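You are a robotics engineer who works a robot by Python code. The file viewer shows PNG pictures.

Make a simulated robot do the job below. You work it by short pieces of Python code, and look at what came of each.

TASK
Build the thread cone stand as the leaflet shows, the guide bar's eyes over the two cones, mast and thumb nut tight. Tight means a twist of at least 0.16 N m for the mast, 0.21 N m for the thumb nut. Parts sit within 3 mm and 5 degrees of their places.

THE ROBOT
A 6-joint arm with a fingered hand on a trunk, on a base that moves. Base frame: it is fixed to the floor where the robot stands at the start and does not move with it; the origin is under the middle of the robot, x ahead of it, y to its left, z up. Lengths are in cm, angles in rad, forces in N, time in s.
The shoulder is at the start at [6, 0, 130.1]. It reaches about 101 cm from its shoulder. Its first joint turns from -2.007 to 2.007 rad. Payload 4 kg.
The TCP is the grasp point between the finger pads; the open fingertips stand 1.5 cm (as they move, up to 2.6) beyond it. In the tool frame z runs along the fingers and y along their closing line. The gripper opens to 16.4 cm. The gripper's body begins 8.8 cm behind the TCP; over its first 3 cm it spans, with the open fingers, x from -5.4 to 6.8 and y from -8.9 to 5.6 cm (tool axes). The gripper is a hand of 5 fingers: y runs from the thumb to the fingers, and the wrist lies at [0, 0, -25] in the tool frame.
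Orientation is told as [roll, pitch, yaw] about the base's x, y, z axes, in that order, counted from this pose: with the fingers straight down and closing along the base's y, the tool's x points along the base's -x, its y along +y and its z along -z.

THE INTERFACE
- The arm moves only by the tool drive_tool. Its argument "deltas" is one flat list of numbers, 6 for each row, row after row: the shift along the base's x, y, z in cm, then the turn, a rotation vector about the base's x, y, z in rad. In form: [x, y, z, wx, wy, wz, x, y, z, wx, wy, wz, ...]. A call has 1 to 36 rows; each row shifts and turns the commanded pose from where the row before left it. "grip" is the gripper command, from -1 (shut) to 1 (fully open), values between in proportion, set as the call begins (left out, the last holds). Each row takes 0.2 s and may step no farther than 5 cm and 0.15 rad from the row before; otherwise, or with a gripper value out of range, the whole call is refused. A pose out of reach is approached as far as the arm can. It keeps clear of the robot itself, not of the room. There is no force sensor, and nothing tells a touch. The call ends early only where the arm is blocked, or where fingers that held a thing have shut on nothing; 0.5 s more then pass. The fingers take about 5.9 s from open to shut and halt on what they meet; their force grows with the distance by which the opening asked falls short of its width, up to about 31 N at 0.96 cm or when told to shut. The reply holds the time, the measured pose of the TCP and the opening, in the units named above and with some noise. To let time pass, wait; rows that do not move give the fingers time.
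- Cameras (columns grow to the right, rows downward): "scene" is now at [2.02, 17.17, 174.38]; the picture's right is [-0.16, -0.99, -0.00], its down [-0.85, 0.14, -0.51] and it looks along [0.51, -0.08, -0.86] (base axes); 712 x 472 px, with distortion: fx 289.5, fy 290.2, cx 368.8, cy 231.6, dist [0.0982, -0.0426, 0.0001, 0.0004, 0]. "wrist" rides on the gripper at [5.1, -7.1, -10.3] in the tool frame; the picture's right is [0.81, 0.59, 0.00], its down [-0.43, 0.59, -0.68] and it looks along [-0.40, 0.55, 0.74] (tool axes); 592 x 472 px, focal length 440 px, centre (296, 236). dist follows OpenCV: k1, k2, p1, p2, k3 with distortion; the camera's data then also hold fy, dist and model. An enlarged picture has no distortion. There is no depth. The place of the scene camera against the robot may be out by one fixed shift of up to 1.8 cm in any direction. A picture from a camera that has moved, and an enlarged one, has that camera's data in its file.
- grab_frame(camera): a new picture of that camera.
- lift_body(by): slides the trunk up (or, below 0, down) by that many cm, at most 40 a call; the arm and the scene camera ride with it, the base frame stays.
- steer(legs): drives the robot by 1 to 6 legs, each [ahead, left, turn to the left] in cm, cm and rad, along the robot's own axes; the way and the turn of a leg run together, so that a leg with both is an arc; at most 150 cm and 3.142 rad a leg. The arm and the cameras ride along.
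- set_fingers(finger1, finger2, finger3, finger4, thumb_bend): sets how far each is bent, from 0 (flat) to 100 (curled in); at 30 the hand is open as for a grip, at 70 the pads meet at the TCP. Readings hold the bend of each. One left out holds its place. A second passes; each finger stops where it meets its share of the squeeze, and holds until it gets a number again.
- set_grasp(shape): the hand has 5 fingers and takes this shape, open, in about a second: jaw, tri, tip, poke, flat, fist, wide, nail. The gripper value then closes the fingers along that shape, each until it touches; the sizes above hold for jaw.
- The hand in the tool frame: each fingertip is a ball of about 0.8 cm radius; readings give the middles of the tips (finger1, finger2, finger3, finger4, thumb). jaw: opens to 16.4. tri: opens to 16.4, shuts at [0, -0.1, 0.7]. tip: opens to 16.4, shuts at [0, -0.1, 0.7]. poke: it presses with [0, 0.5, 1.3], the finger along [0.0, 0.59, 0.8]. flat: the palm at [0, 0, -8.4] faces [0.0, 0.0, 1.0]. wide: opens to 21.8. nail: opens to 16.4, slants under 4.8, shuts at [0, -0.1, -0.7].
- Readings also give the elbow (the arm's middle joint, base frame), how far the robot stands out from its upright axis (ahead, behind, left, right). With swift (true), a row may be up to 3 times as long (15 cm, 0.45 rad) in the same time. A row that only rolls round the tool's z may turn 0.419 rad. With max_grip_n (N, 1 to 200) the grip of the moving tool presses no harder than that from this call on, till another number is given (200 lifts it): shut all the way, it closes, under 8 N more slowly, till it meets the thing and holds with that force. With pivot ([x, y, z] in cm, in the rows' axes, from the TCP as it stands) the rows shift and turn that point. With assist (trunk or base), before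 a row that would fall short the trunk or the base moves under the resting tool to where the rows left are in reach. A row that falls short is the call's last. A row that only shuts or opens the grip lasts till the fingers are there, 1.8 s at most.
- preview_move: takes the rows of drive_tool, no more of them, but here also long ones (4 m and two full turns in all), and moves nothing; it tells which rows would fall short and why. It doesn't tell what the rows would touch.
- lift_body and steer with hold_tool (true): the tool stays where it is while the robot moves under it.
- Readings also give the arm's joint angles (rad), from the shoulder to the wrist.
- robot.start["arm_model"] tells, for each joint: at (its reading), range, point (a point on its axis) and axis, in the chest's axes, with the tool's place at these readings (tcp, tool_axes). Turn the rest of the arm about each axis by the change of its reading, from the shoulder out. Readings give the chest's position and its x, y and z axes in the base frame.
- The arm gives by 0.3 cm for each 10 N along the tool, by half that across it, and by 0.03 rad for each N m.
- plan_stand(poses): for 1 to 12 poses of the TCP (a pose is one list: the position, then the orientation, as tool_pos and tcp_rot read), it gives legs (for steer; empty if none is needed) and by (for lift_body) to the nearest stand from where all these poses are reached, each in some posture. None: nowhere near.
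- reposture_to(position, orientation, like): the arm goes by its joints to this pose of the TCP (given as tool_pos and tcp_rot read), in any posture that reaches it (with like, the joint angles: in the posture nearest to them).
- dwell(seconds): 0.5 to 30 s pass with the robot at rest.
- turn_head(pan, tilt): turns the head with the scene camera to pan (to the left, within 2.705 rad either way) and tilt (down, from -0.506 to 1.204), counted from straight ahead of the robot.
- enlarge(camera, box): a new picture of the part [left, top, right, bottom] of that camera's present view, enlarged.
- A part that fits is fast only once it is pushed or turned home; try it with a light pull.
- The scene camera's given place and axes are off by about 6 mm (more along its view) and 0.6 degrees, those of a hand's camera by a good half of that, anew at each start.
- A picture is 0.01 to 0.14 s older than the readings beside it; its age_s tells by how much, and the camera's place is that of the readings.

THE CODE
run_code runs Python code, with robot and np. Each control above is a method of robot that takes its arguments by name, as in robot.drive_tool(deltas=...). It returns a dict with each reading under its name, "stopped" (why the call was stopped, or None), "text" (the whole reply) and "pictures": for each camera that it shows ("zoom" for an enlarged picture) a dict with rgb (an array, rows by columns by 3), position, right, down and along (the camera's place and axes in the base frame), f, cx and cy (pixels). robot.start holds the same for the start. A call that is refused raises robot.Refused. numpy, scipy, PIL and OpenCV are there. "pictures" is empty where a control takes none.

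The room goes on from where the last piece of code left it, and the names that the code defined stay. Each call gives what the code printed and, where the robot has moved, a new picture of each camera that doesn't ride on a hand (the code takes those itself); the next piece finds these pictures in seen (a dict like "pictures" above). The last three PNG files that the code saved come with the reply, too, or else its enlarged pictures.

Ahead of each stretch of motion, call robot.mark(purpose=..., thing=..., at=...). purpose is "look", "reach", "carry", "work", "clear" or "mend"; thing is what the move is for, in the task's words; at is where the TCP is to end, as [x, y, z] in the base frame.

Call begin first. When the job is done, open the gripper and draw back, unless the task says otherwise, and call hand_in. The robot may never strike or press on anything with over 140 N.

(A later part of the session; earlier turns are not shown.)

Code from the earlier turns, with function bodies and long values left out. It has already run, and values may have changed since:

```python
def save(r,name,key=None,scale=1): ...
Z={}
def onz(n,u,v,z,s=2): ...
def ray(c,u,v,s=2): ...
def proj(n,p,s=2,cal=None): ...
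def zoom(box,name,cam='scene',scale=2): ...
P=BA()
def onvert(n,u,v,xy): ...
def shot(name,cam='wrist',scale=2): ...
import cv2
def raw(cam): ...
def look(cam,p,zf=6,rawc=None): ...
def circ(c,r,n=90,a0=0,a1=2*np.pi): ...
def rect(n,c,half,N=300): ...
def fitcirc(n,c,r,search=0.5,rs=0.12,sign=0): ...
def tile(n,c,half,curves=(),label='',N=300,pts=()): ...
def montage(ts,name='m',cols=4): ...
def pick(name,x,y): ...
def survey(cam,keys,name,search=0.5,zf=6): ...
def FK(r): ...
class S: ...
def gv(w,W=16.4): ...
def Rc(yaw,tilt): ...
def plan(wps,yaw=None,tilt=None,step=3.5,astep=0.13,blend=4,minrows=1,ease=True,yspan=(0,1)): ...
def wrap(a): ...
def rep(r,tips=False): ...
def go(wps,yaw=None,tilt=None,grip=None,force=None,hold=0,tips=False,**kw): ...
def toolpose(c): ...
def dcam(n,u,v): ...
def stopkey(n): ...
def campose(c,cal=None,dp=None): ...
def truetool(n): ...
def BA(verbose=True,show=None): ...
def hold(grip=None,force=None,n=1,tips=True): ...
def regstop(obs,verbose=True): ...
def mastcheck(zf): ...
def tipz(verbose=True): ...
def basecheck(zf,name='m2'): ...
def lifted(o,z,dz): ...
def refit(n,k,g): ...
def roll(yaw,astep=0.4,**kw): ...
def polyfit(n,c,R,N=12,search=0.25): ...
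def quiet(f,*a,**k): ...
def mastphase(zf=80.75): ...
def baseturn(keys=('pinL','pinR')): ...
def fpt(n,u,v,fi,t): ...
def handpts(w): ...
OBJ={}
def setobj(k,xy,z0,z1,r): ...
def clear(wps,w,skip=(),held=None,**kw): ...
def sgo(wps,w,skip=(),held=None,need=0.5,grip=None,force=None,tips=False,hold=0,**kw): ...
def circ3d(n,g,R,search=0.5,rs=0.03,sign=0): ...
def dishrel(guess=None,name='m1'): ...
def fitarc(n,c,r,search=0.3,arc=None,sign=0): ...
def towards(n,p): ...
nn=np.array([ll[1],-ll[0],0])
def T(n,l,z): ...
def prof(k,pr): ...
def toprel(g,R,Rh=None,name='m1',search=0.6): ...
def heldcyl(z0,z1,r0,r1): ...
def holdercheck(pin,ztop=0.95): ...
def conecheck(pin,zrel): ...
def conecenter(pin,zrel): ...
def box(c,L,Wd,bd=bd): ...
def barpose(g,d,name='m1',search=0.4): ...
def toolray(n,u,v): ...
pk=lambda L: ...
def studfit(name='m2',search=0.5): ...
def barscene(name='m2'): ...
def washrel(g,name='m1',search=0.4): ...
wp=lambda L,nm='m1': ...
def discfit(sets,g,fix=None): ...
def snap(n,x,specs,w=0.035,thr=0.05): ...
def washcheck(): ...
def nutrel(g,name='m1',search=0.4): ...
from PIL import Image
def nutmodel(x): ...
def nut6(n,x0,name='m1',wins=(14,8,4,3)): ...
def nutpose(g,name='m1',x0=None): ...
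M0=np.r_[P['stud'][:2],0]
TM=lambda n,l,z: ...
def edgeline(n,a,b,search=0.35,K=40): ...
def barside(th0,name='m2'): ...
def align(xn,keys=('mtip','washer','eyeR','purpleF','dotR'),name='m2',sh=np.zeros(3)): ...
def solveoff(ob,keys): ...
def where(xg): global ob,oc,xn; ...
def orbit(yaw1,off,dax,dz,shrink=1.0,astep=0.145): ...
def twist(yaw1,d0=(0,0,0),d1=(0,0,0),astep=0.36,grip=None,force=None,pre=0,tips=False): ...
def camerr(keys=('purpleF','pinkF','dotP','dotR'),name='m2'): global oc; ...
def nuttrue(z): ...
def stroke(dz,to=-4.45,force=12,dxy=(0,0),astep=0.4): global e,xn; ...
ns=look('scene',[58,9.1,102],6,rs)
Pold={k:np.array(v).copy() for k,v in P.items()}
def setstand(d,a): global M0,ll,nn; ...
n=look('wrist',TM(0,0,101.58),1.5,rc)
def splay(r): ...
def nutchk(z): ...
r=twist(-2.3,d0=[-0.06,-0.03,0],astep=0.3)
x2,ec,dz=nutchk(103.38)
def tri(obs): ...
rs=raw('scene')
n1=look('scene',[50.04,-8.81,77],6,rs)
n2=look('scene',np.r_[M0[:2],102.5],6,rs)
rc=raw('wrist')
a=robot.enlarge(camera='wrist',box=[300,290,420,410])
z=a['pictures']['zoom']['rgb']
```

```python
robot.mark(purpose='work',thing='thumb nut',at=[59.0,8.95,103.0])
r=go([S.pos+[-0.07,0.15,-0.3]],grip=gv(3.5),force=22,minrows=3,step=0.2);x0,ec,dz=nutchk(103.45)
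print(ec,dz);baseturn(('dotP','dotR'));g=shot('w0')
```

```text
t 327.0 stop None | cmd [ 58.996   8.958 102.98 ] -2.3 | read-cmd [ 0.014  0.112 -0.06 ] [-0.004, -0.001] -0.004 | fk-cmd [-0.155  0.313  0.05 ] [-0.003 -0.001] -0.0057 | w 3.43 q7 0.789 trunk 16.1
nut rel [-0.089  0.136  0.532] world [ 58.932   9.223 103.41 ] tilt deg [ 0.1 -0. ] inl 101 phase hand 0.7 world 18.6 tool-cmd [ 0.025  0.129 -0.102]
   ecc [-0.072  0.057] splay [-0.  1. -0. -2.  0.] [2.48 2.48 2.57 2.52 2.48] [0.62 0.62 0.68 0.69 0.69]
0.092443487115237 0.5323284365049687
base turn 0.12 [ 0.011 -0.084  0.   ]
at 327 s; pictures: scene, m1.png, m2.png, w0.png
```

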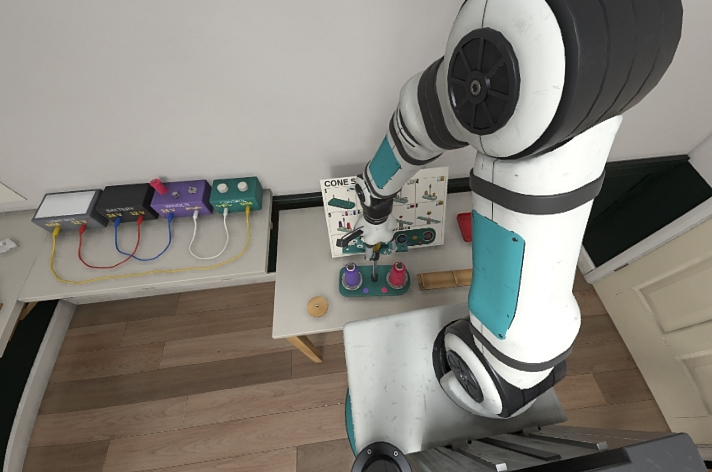

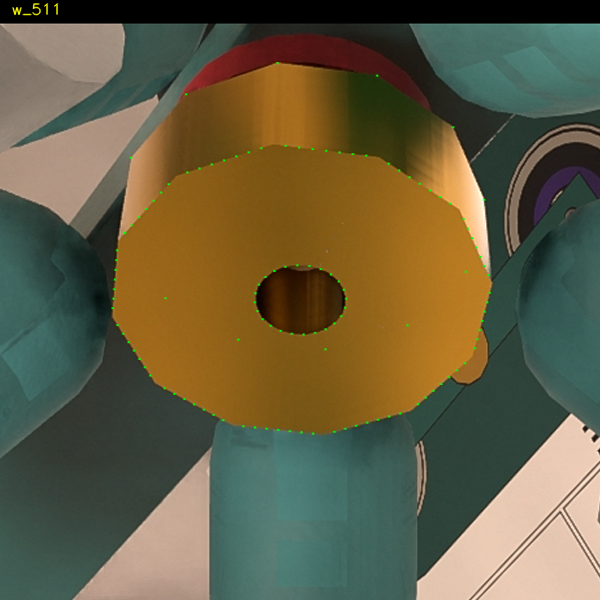

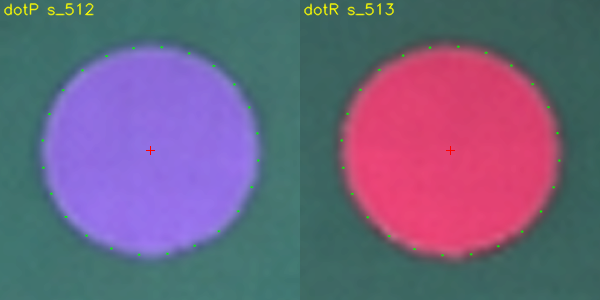

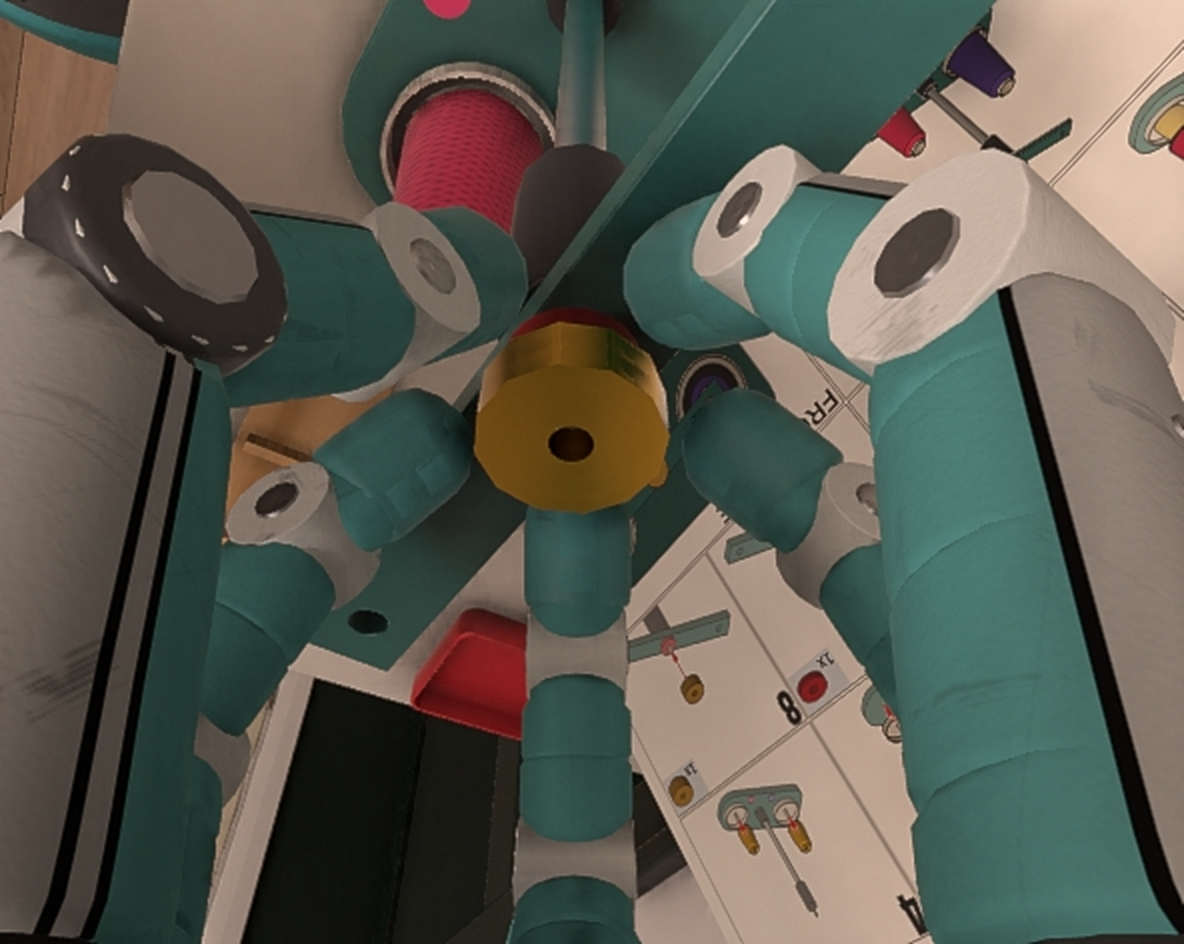

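```python
def barang(name='m3'):
    rs=raw('scene');n=look('scene',TM(0,0,101.58),6,rs);cs=[];ts=[]
    for l in (7.826,-7.826):
        best=None
        c,rr,q=fitcirc(n,TM(0,l,101.58),0.42,0.22,0.05,sign=0);cs.append(c);ts.append(tile(n,c,1.8,[circ(c,rr,20)],'%.2f %.2f'%(rr,q),N=350))
    pe=[]
    for l0,l1 in ((6.2,8.8),(-8.8,-6.2)):
        x,k,p=edgeline(n,TM(1.085,l0,101.58),TM(1.085,l1,101.58),0.45,20);lm=(l0+l1)/2;pe.append((x[0]+x[1]*lm,k,p))
    ts.append(tile(n,TM(0,0,101.58),10,[pe[0][2],pe[1][2]],N=350));montage(ts,name)
    a1=-np.degrees(((cs[0]-cs[1])@nn)/15.65);a2=-np.degrees((pe[0][0]-pe[1][0])/15);print('   bar (eyes, edge)',round(a1,2),round(a2,2),pe[0][1],pe[1][1]);return a2
def tchk():
    x,ec,dz=nutchk(103.45);b=baseturn(('dotP','dotR'));a=barang();return x,ec,b,a
barang()
r=hold(-1,force=22,tips=False);x,ec,b,a=tchk();assert ec<0.25
r=go([S.pos+[0,0,-0.15]],yaw=S.yaw-0.16,astep=0.08,minrows=3);x,ec,b,a=tchk()
```

```text
bar (eyes, edge) 0.26 0.82 11 6
t 328.4 stop None | cmd [ 58.996   8.958 102.98 ] -2.3 | read-cmd [ 0.084  0.072 -0.13 ] [-0.004, -0.002] -0.004 | fk-cmd [-0.138  0.32   0.011] [-0.002 -0.001] -0.0059 | w 2.25 q7 0.792 trunk 16.1
nut rel [-0.014  0.118  0.586] world [ 58.803   9.175 103.39 ] tilt deg [ 0.2 -0. ] inl 104 phase hand 0.9 world 18.7 tool-cmd [-0.179  0.099 -0.176]
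   ecc [0.003 0.04 ] splay [-1. -2.  2.  7.  0.] [1.75 1.89 1.89 1.86 1.77] [0.67 0.58 0.59 0.66 0.6 ]
base turn 0.06 [ 0.009 -0.087  0.   ]
   bar (eyes, edge) 0.26 1.04 5 6
t 329.6 stop None | cmd [ 58.996   8.958 102.83 ] -2.46 | read-cmd [ 0.014  0.162 -0.04 ] [0.0, 0.001] -0.001 | fk-cmd [-0.15   0.288  0.094] [0.001 0.001] -0.0002 | w 2.25 q7 0.949 trunk 16.1
nut rel [0.077 0.131 0.625] world [ 59.006   9.327 103.501] tilt deg [ 0.1 -0. ] inl 99 phase hand 9.3 world 18.3 tool-cmd [-0.067  0.237  0.046]
   ecc [0.082 0.051] splay [ -2. -10.  -7.  -5.   1.] [1.86 1.86 1.86 1.61 1.68] [0.54 0.53 0.61 0.58 0.58]
base turn 0.11 [ 0.014 -0.084  0.   ]
   bar (eyes, edge) 0.21 0.65 20 6
at 330 s; pictures: scene, m1.png, m2.png, m3.png
```

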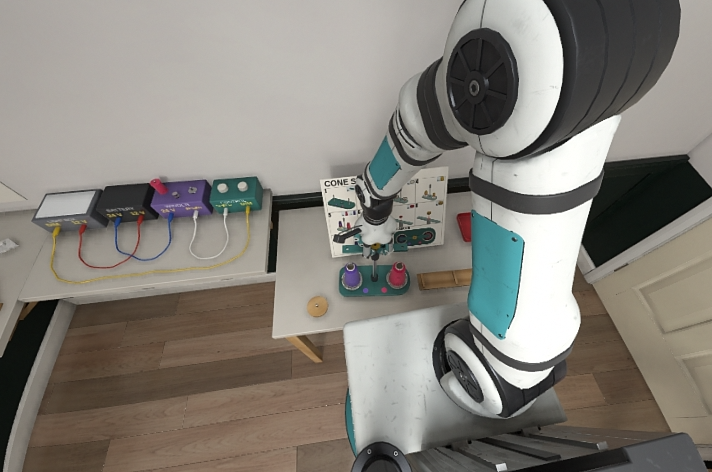

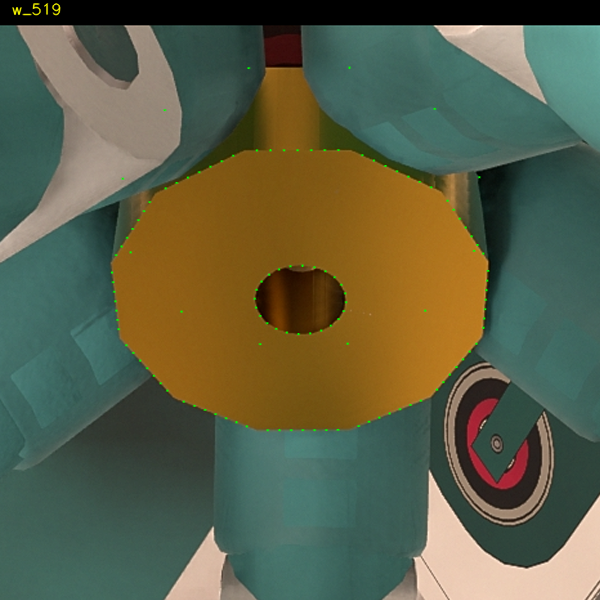

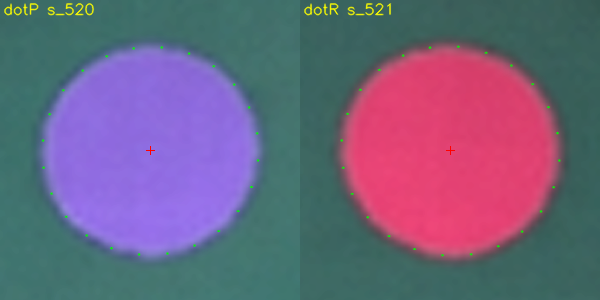

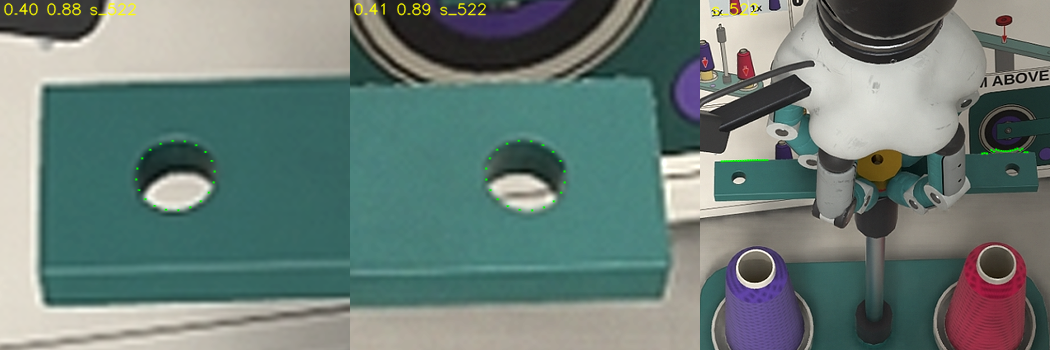

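```python
for i in range(2):
    r=go([S.pos],yaw=S.yaw-0.15,astep=0.08,minrows=2);x,ec,b,a=tchk();dy=wrap(r['tcp_rot'][2]-S.yaw)
    if dy>=0.008 or abs(b)>0.8 or ec>0.25 or abs(a-0.7)>1.2: break
g=shot('w0')
```

```text
t 330.7 stop None | cmd [ 58.996   8.958 102.83 ] -2.61 | read-cmd [-0.056  0.232  0.07 ] [0.002, -0.001] 0.001 | fk-cmd [-0.08   0.333  0.046] [ 0.002 -0.001] -0.0006 | w 2.25 q7 1.105 trunk 16.1
nut rel [0.014 0.073 0.61 ] world [ 58.962   9.204 103.378] tilt deg [0.1 0.2] inl 103 phase hand 17.0 world 17.5 tool-cmd [-0.049  0.173 -0.062]
   ecc [ 0.006 -0.007] splay [-11.  -5. -11.  -5.   1.] [1.69 1.91 1.9  1.92 1.8 ] [0.55 0.57 0.68 0.6  0.58]
base turn 0.1 [ 0.019 -0.081  0.   ]
   bar (eyes, edge) -0.0 0.53 20 7
t 331.8 stop None | cmd [ 58.996   8.958 102.83 ] -2.76 | read-cmd [0.084 0.162 0.06 ] [0.002, 0.002] 0.009 | fk-cmd [-0.105  0.3    0.084] [0.003 0.   ] 0.0104 | w 2.19 q7 1.244 trunk 16.1
nut rel [-0.023  0.136  0.637] world [ 58.936   9.166 103.358] tilt deg [ 0.1 -0. ] inl 98 phase hand 24.6 world 16.9 tool-cmd [-0.037  0.072 -0.109]
   ecc [-0.043  0.058] splay [-11.  10. -11.  -2.   1.] [1.69 1.71 1.9  1.84 1.8 ] [0.55 0.57 0.68 0.55 0.58]
base turn 0.1 [ 0.005 -0.09   0.   ]
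   bar (eyes, edge) -0.22 0.6 20 7
at 332 s; pictures: scene, m2.png, m3.png, w0.png
```

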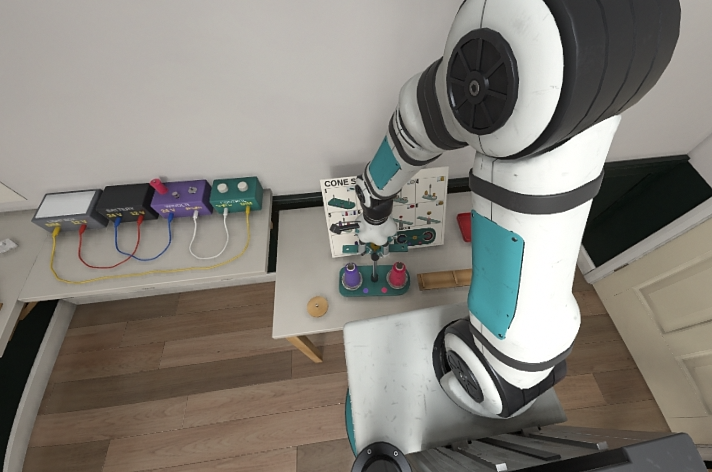

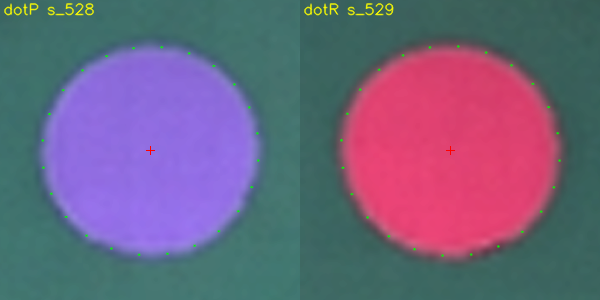

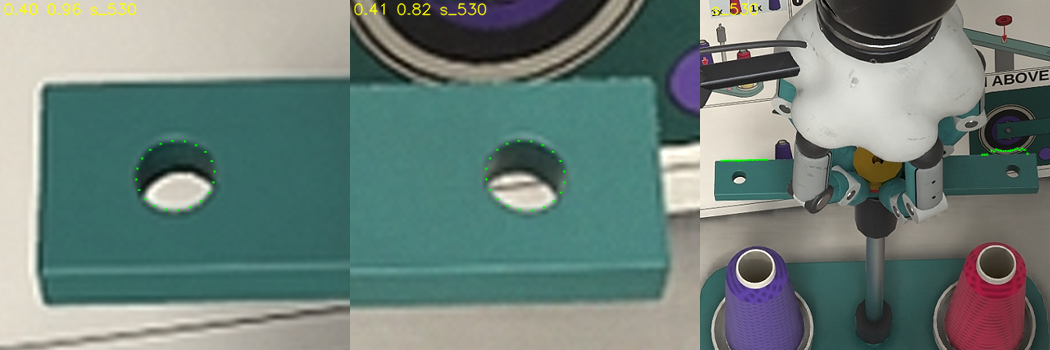

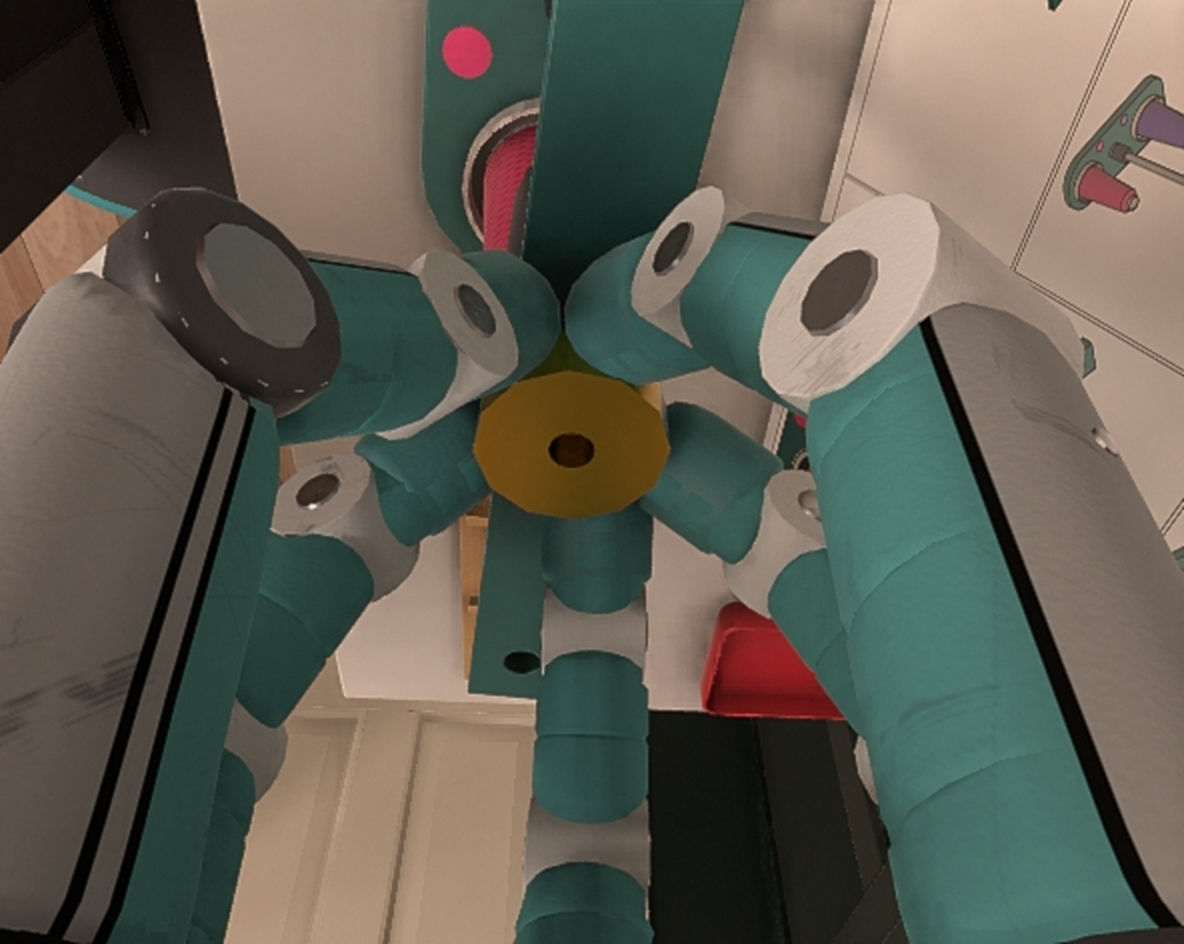

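```python
BOX=([150,365,260,460],[330,365,425,460])
def farpics(): return [dict(robot.enlarge(camera='wrist',box=b)['pictures']['zoom']) for b in BOX]
A=farpics()
robot.mark(purpose='clear',thing='thumb nut',at=[float(x) for x in S.pos])
r=hold(gv(5.0),tips=False)
B=farpics()
for a,b in zip(A,B):
    ga,gb=[cv2.GaussianBlur(cv2.cvtColor(np.ascontiguousarray(c['rgb']),cv2.COLOR_RGB2GRAY).astype('float32'),(0,0),3) for c in (a,b)]
    ga,gb=[g_-cv2.GaussianBlur(g_,(0,0),25) for g_ in (ga,gb)]
    m=60;res=cv2.matchTemplate(gb,ga[m:-m,m:-m],cv2.TM_CCOEFF_NORMED);_,q,_,loc=cv2.minMaxLoc(res);du,dv=loc[0]-m,loc[1]-m
    H,W=ga.shape;dirn=lambda u,v:np.array(a['along'])+(u-a['cx'])/a['f']*np.array(a['right'])+(v-a['cy'])/a['f']*np.array(a['down'])
    d0,d1=dirn(W/2,H/2),dirn(W/2+du,H/2+dv);print('shift',du,dv,round(q,2),'spring-back rad',round(np.arctan2(d1[1],d1[0])-np.arctan2(d0[1],d0[0]),4))
x,ec,b,a=tchk()
Image.fromarray(np.hstack([A[0]['rgb'],B[0]['rgb']])).save('m2.png');g=shot('w0')
```

```text
t 333.5 stop None | cmd [ 58.996   8.958 102.83 ] -2.76 | read-cmd [-0.006  0.182  0.07 ] [0.006, 0.003] -0.004 | fk-cmd [-0.124  0.299  0.112] [0.005 0.002] -0.0061 | w 4.99 q7 1.267 trunk 16.1
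shift 19 60 0.91 spring-back rad 0.0125
shift 27 -12 0.82 spring-back rad 0.013
nut rel [0.06  0.131 0.562] world [ 58.891   9.337 103.305] tilt deg [-0.2  0.2] inl 104 phase hand 26.0 world 17.5 tool-cmd [-0.164  0.248 -0.087]
   ecc [0.04  0.053] splay [ 2.  0.  3.  2. -1.] [3.34 3.2  3.57 3.24 3.27] [0.58 0.64 0.75 0.58 0.69]
base turn 0.05 [ 0.008 -0.085  0.   ]
   bar (eyes, edge) -0.02 0.62 20 7
at 333 s; pictures: scene, m3.png, m2.png, w0.png
```

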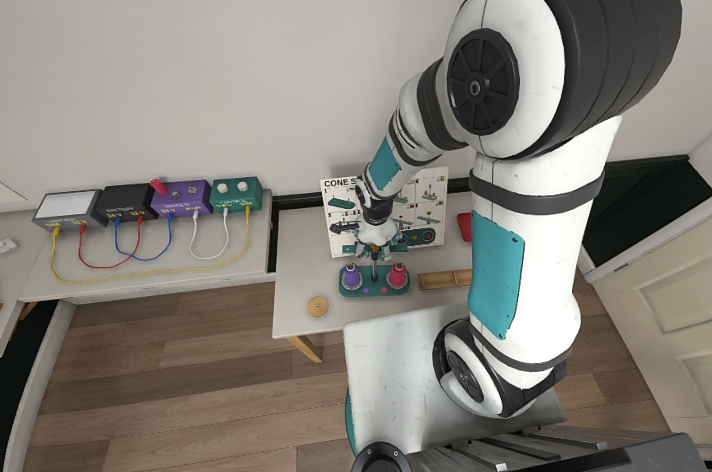

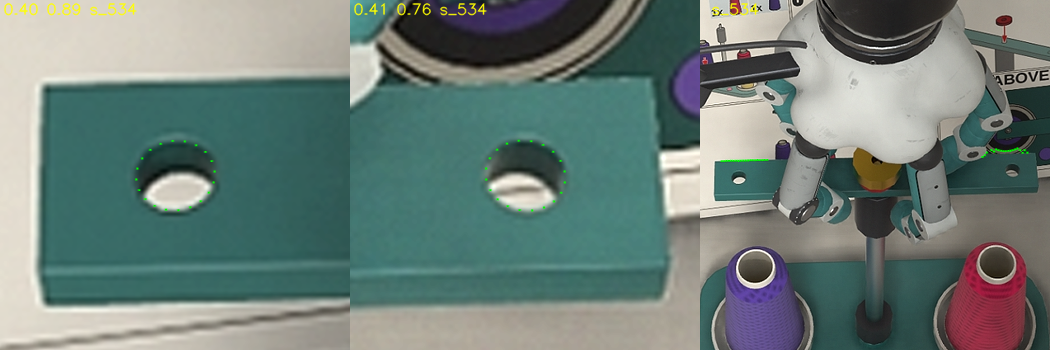

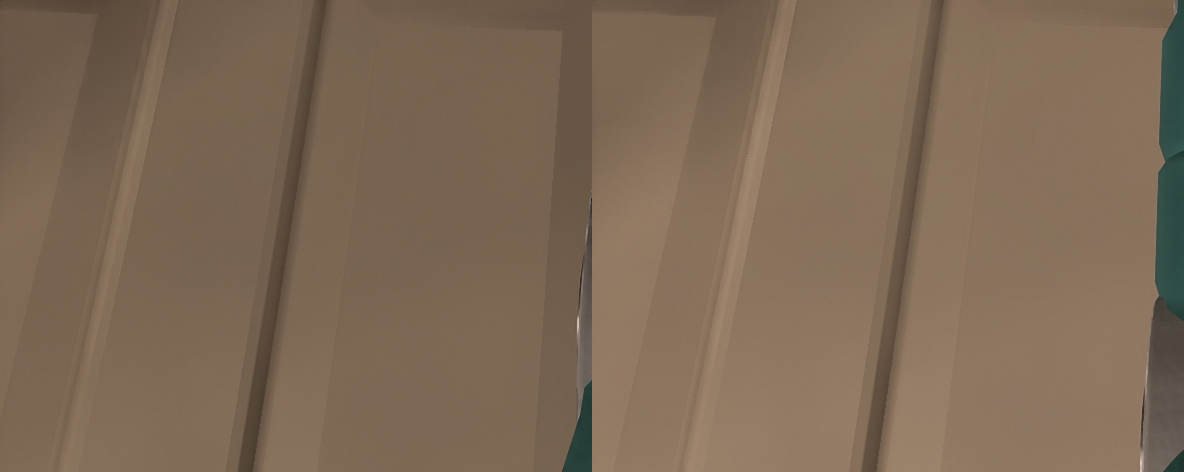

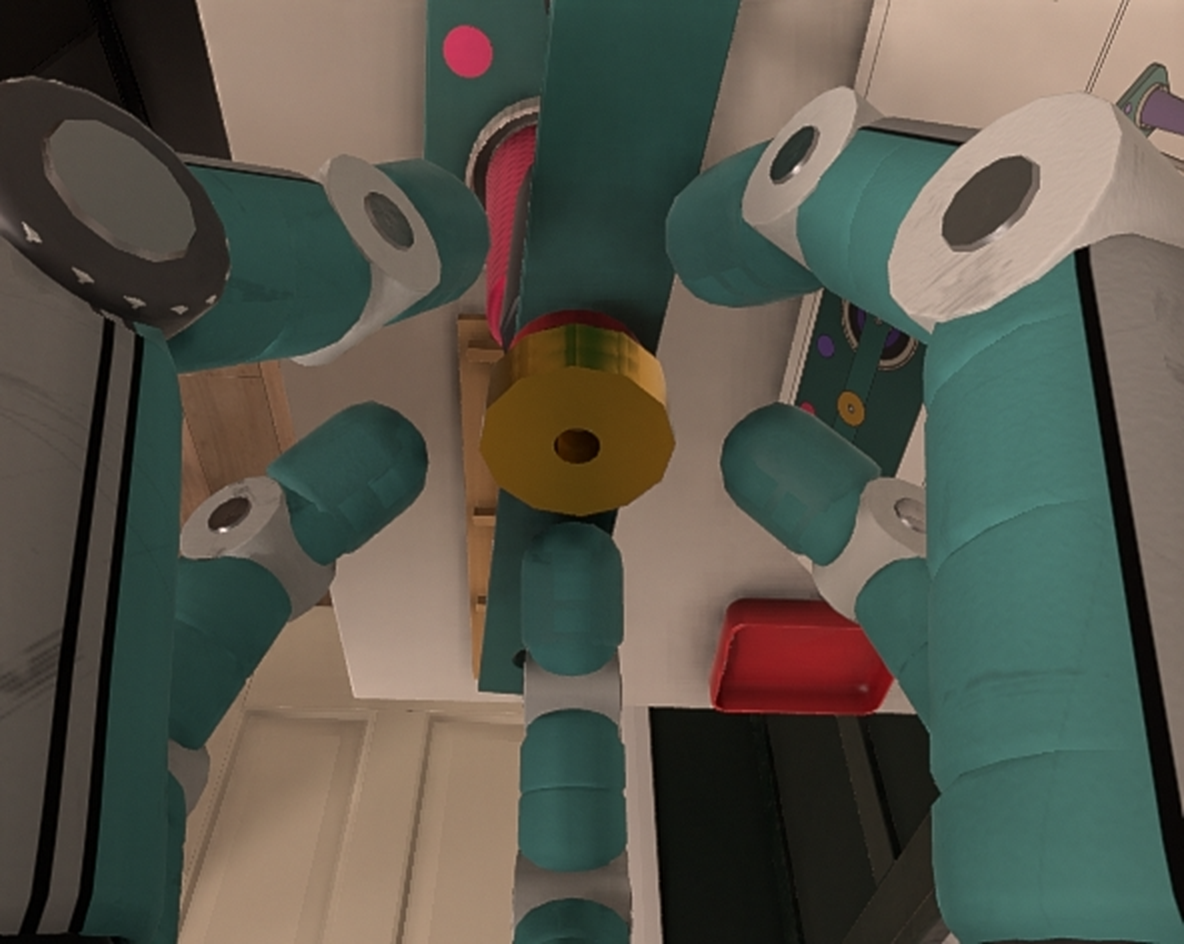

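```python
OBJ['nut']=(M0[:2].copy(),101.9,103.5,1.45)
end=np.array([44.5,-14.5,107.0]);wps=[S.pos+[0,0,6.0],end]
az=np.arctan2(*(M0[:2]-end[:2])[::-1]);yw=float(az-np.radians(54+16));print(yw)
robot.mark(purpose='clear',thing='thread cone stand',at=[float(x) for x in end])
print(clear(wps,(5.0,16.4),yaw=yw,step=3,astep=0.148,blend=2.5,yspan=(0.08,1)))
r=sgo(wps,(5.0,16.4),yaw=yw,step=3,astep=0.148,blend=2.5,yspan=(0.08,1),grip=1,need=0.3,skip=tuple('bar%d'%i for i in range(12)))
rc=raw('wrist');n=look('wrist',np.r_[M0[:2],102.2],6,rc)
montage([tile(n,np.r_[M0[:2],102.2],3,N=800)],'m1')
rs=raw('scene');ns=look('scene',np.r_[M0[:2],90],4,rs);Image.fromarray(Z[ns]['rgb']).resize((1424,944),Image.LANCZOS).save('m2.png');g=shot('w0')
```

```text
-0.20165503031444199
21 rows; clearances {'rod': (2.1, 0), 'knob': (2.0, 0), 'bar0': (1.9, 0), 'bar1': (0.9, 0), 'bar2': (0.0, 0), 'bar3': (-0.0, 0), 'bar4': (-0.0, 0), 'bar5': (0.8, 0), 'bar6': (0.9, 0), 'bar7': (0.1, 0), 'bar8': (0.0, 0), 'bar9': (0.6, 0), 'bar10': (1.6, 0), 'bar11': (2.7, 0), 'nut': (1.3, 0)}
0.0
21 rows; clearances {'rod': (2.1, 0), 'knob': (2.0, 0), 'nut': (1.3, 0)}
Traceback (most recent call last):
  File "code137", line 6, in <module>
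    r=sgo(wps,(5.0,16.4),yaw=yw,step=3,astep=0.148,blend=2.5,yspan=(0.08,1),grip=1,need=0.3,skip=tuple('bar%d'%i for i in range(12)))
  File "code42", line 38, in sgo
    return go(wps,grip=grip,force=force,tips=tips,hold=hold,**kw)
  File "code13", line 51, in go
    pv=robot.preview_move(deltas=d)['text'];assert pv.startswith('every row is in reach'),pv
                                                   ~~~~~~~~~~~~~^^^^^^^^^^^^^^^^^^^^^^^^^
AssertionError: would fall short: row 14, 16 (row 14: joint 3 at its end (1 is at the shoulder); short by 1.1 cm and 0.105 rad; another posture of the arm reaches the last pose; with assist the robot looks for a place from which the rows are in reach)
fingertips at the last pose, as now bent (base frame): [[41.1, -14.6, 106.3], [43.1, -11.4, 106.4], [47.1, -12.0, 106.2], [47.3, -15.9, 106.3], [43.8, -17.5, 106.2]]
at 333 s; pictures: scene
```

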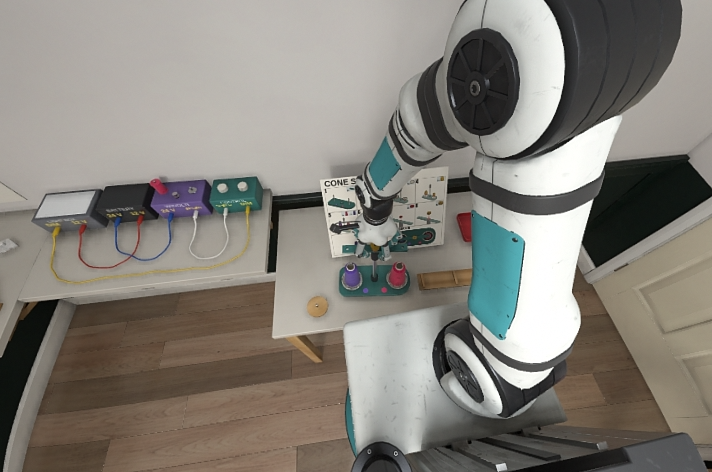

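```python
for end in ([50,-17,107.0],[52,-17.5,107.0],[54,-18,107.0]):
    end=np.array(end);wps=[S.pos+[0,0,6.0],end];az=np.arctan2(*(M0[:2]-end[:2])[::-1]);yw=float(az-np.radians(54+17))
    kw=dict(yaw=yw,step=3,astep=0.148,blend=2.5,yspan=(0.08,1))
    pv=robot.preview_move(deltas=[float(x) for x in plan(wps,**kw)[0].ravel()])['text'];print(end,yw,pv[:80])
    if pv.startswith('every row'): break
robot.mark(purpose='clear',thing='thread cone stand',at=[float(x) for x in end])
r=sgo(wps,(5.0,16.4),grip=1,need=0.3,skip=tuple('bar%d'%i for i in range(12)),**kw)
rs=raw('scene');ns=look('scene',np.r_[M0[:2],90],4,rs);Image.fromarray(Z[ns]['rgb']).resize((1424,944),Image.LANCZOS).save('m2.png');g=shot('w0')
rc=raw('wrist');n=look('wrist',np.r_[M0[:2],102.2],6,rc)
montage([tile(n,np.r_[M0[:2],102.2],3,N=800)],'m1')
```

```text
[ 50. -17. 107.] 0.0006295297085590068 every row is in reach
fingertips at the last pose, as now bent (base frame): [[4
23 rows; clearances {'rod': (2.1, 0), 'knob': (2.0, 0), 'nut': (1.3, 0)}
t 339.2 stop None | cmd [ 50. -17. 107.] 0.001 | read-cmd [ 0.08  0.24 -0.11] [0.003, 0.002] -0.0036 | fk-cmd [0.091 0.197 0.003] [0.    0.001] -0.0041 | w 16.41 q7 -2.3 trunk 16.1
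at 339 s; pictures: scene, m2.png, w0.png, m1.png
```

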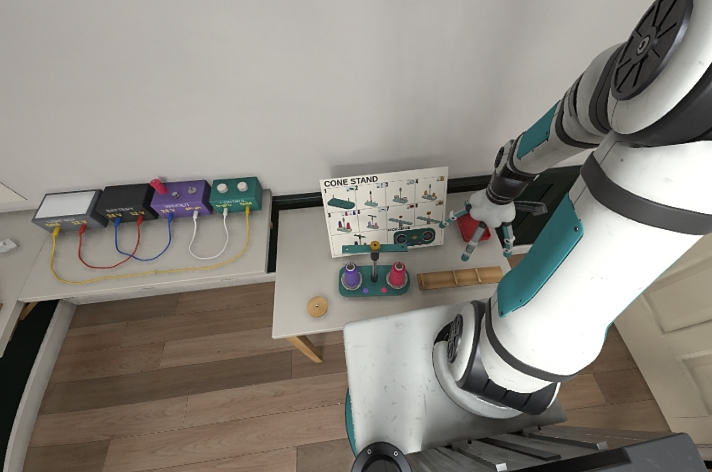

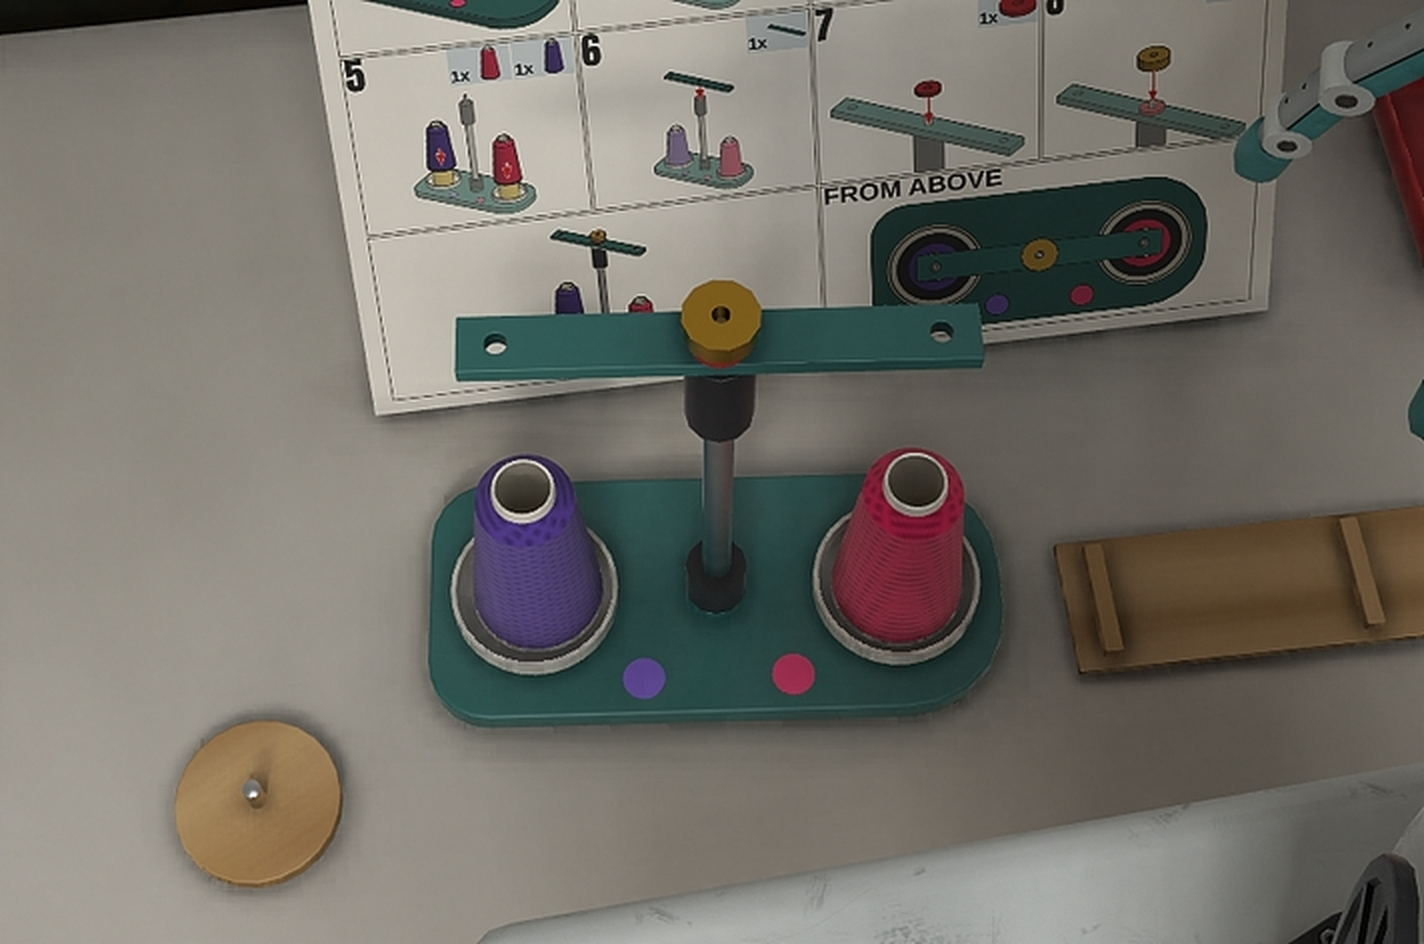

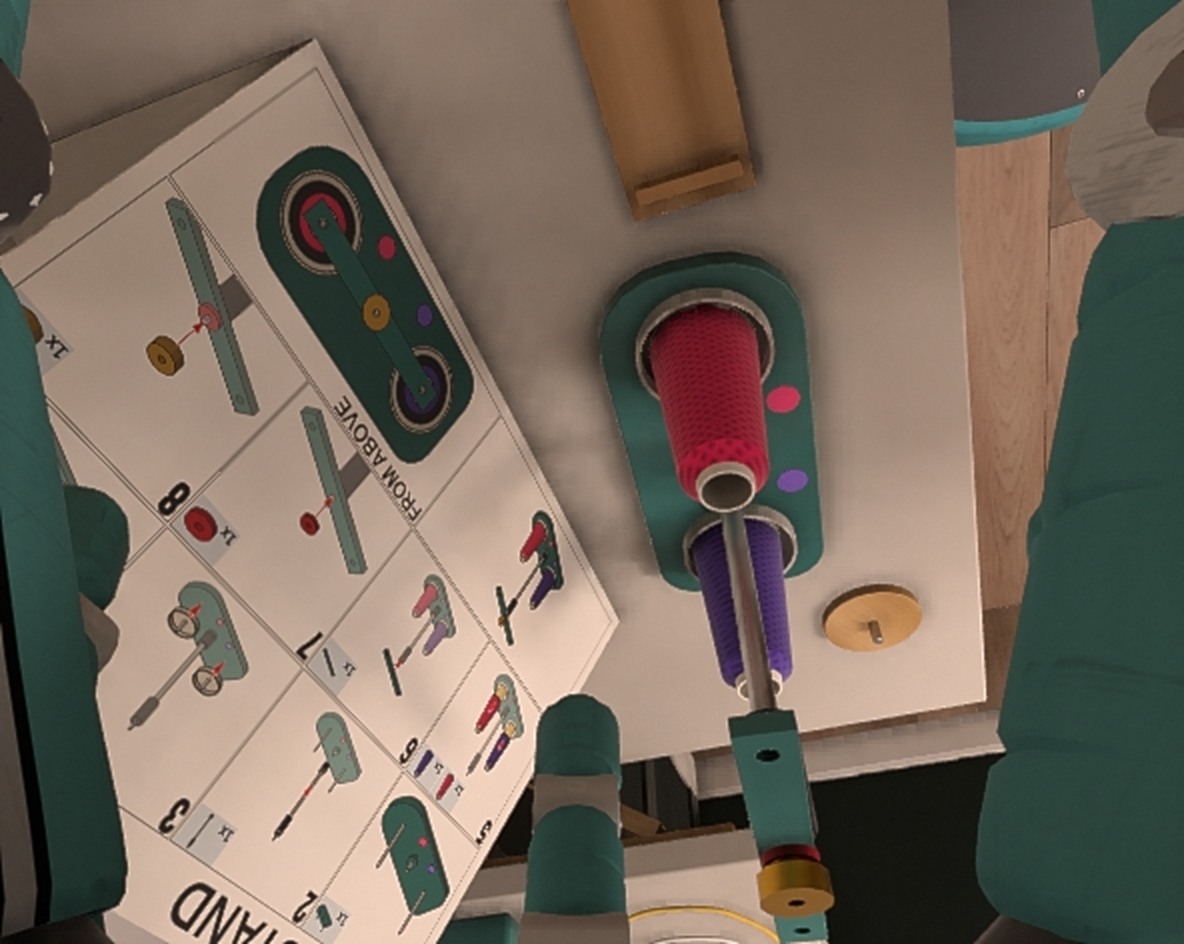

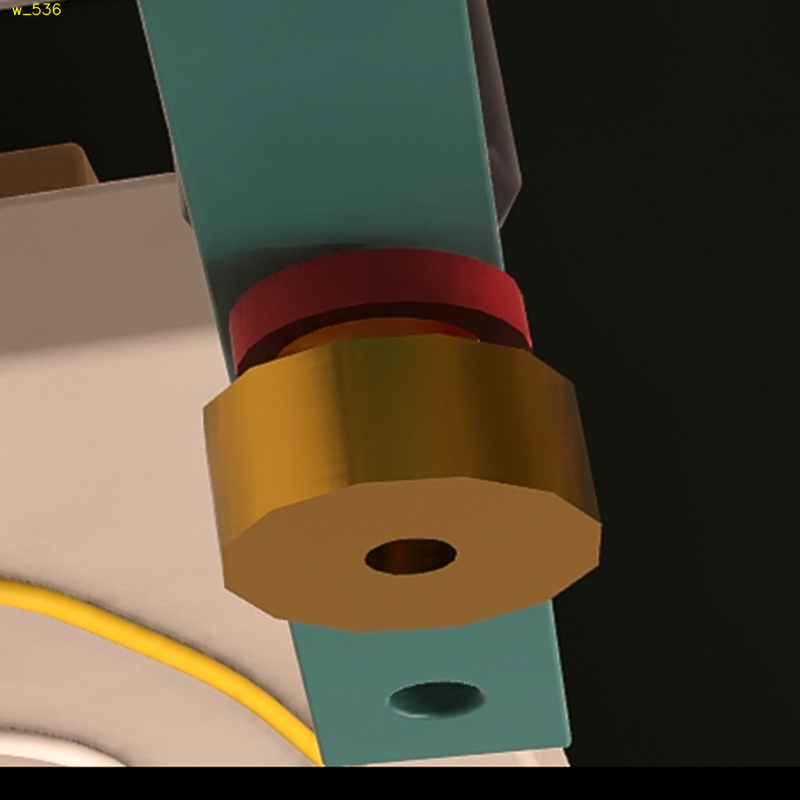

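```python
s=quiet(survey,'scene',['purpleF','pinkF','dotP','dotR','disc'],'m1',search=0.4)
sp={k:onz(*s[k],P[k][2]) for k in s};b=(sp['dotP']+sp['dotR']-P['dotP']-P['dotR'])/2
rs=raw('scene');n=look('scene',TM(0,0,101.58),6,rs);nd=look('scene',TM(0,0,78.87),6,rs);ts=[]
for k,l in (('purpleF',7.83),('pinkF',-7.83)):
    eye,rr,q=fitcirc(n,TM(0,l,101.58)+b,0.42,0.22,0.05);dc,dr,dq=fitcirc(nd,TM(0,l,78.87)+b,3.55,0.3,0.03)
    ts.append(tile(nd,dc,4.5,[circ(dc,dr,40)],N=450))
    print(k,'cone top vs pin',(sp[k]-b-TM(0,l,0))[:2],'eye vs pin',(eye-b-TM(0,l,0))[:2],'eye vs cone',round(np.linalg.norm((eye-sp[k])[:2]),3),'dish vs pin',(dc-b-TM(0,l,0))[:2],round(dq,2))
montage(ts,'m2');barang();print('peg disc moved',sp['disc']-b-Pold['disc'])
w=quiet(survey,'wrist',['pinkF','dotP','dotR'],'m1',search=0.5)
for k in w: print(k,'two-camera place minus model',tri([w[k],s[k]])[0]-P[k])
```

```text
purpleF cone top vs pin [ 0.088 -0.151] eye vs pin [0.069 0.021] eye vs cone 0.172 dish vs pin [-0.05  -0.064] 0.62
pinkF cone top vs pin [-0.051 -0.061] eye vs pin [0.057 0.026] eye vs cone 0.138 dish vs pin [0.025 0.074] 0.6
   bar (eyes, edge) -0.05 0.68 20 6
peg disc moved [-0.001 -0.     0.   ]
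pinkF two-camera place minus model [ 0.038 -0.091 -0.019]
dotP two-camera place minus model [ 0.044 -0.084 -0.048]
dotR two-camera place minus model [ 0.045 -0.104 -0.016]
at 339 s; pictures: m2.png, m3.png, m1.png
```

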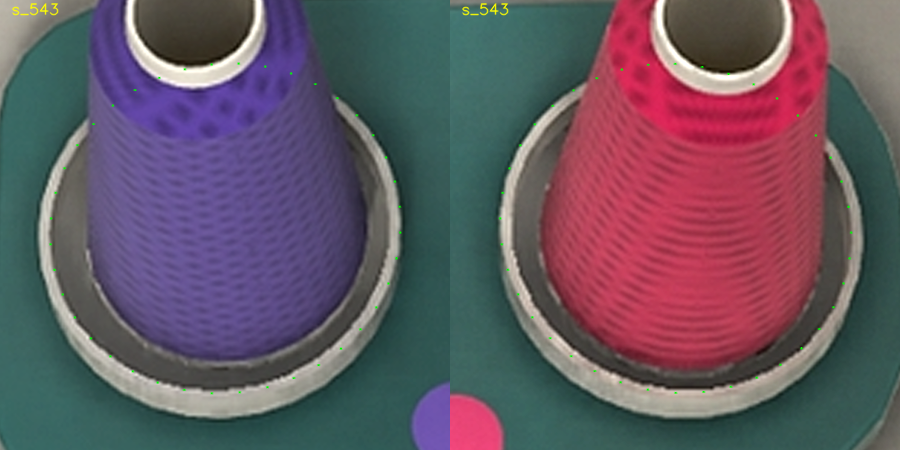

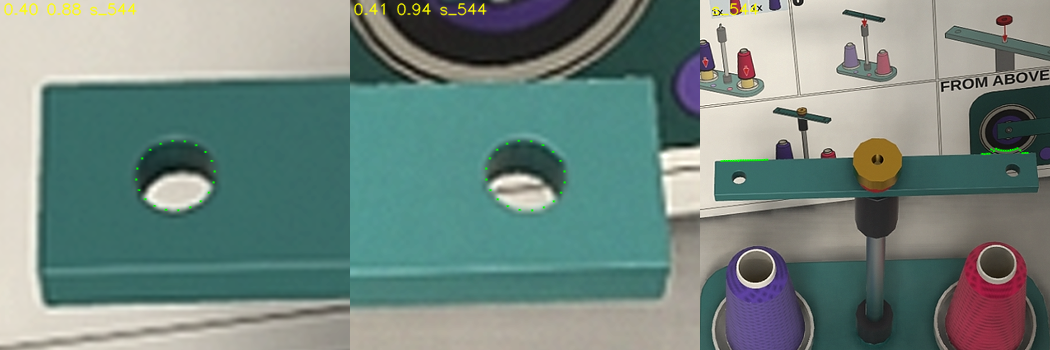

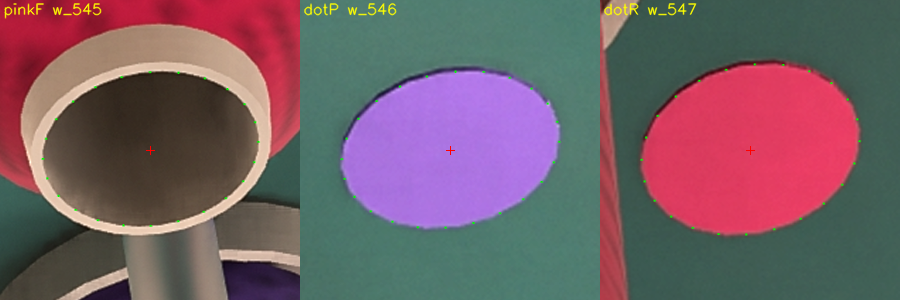

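Request:
hand_in()

```text
Handed in.
```

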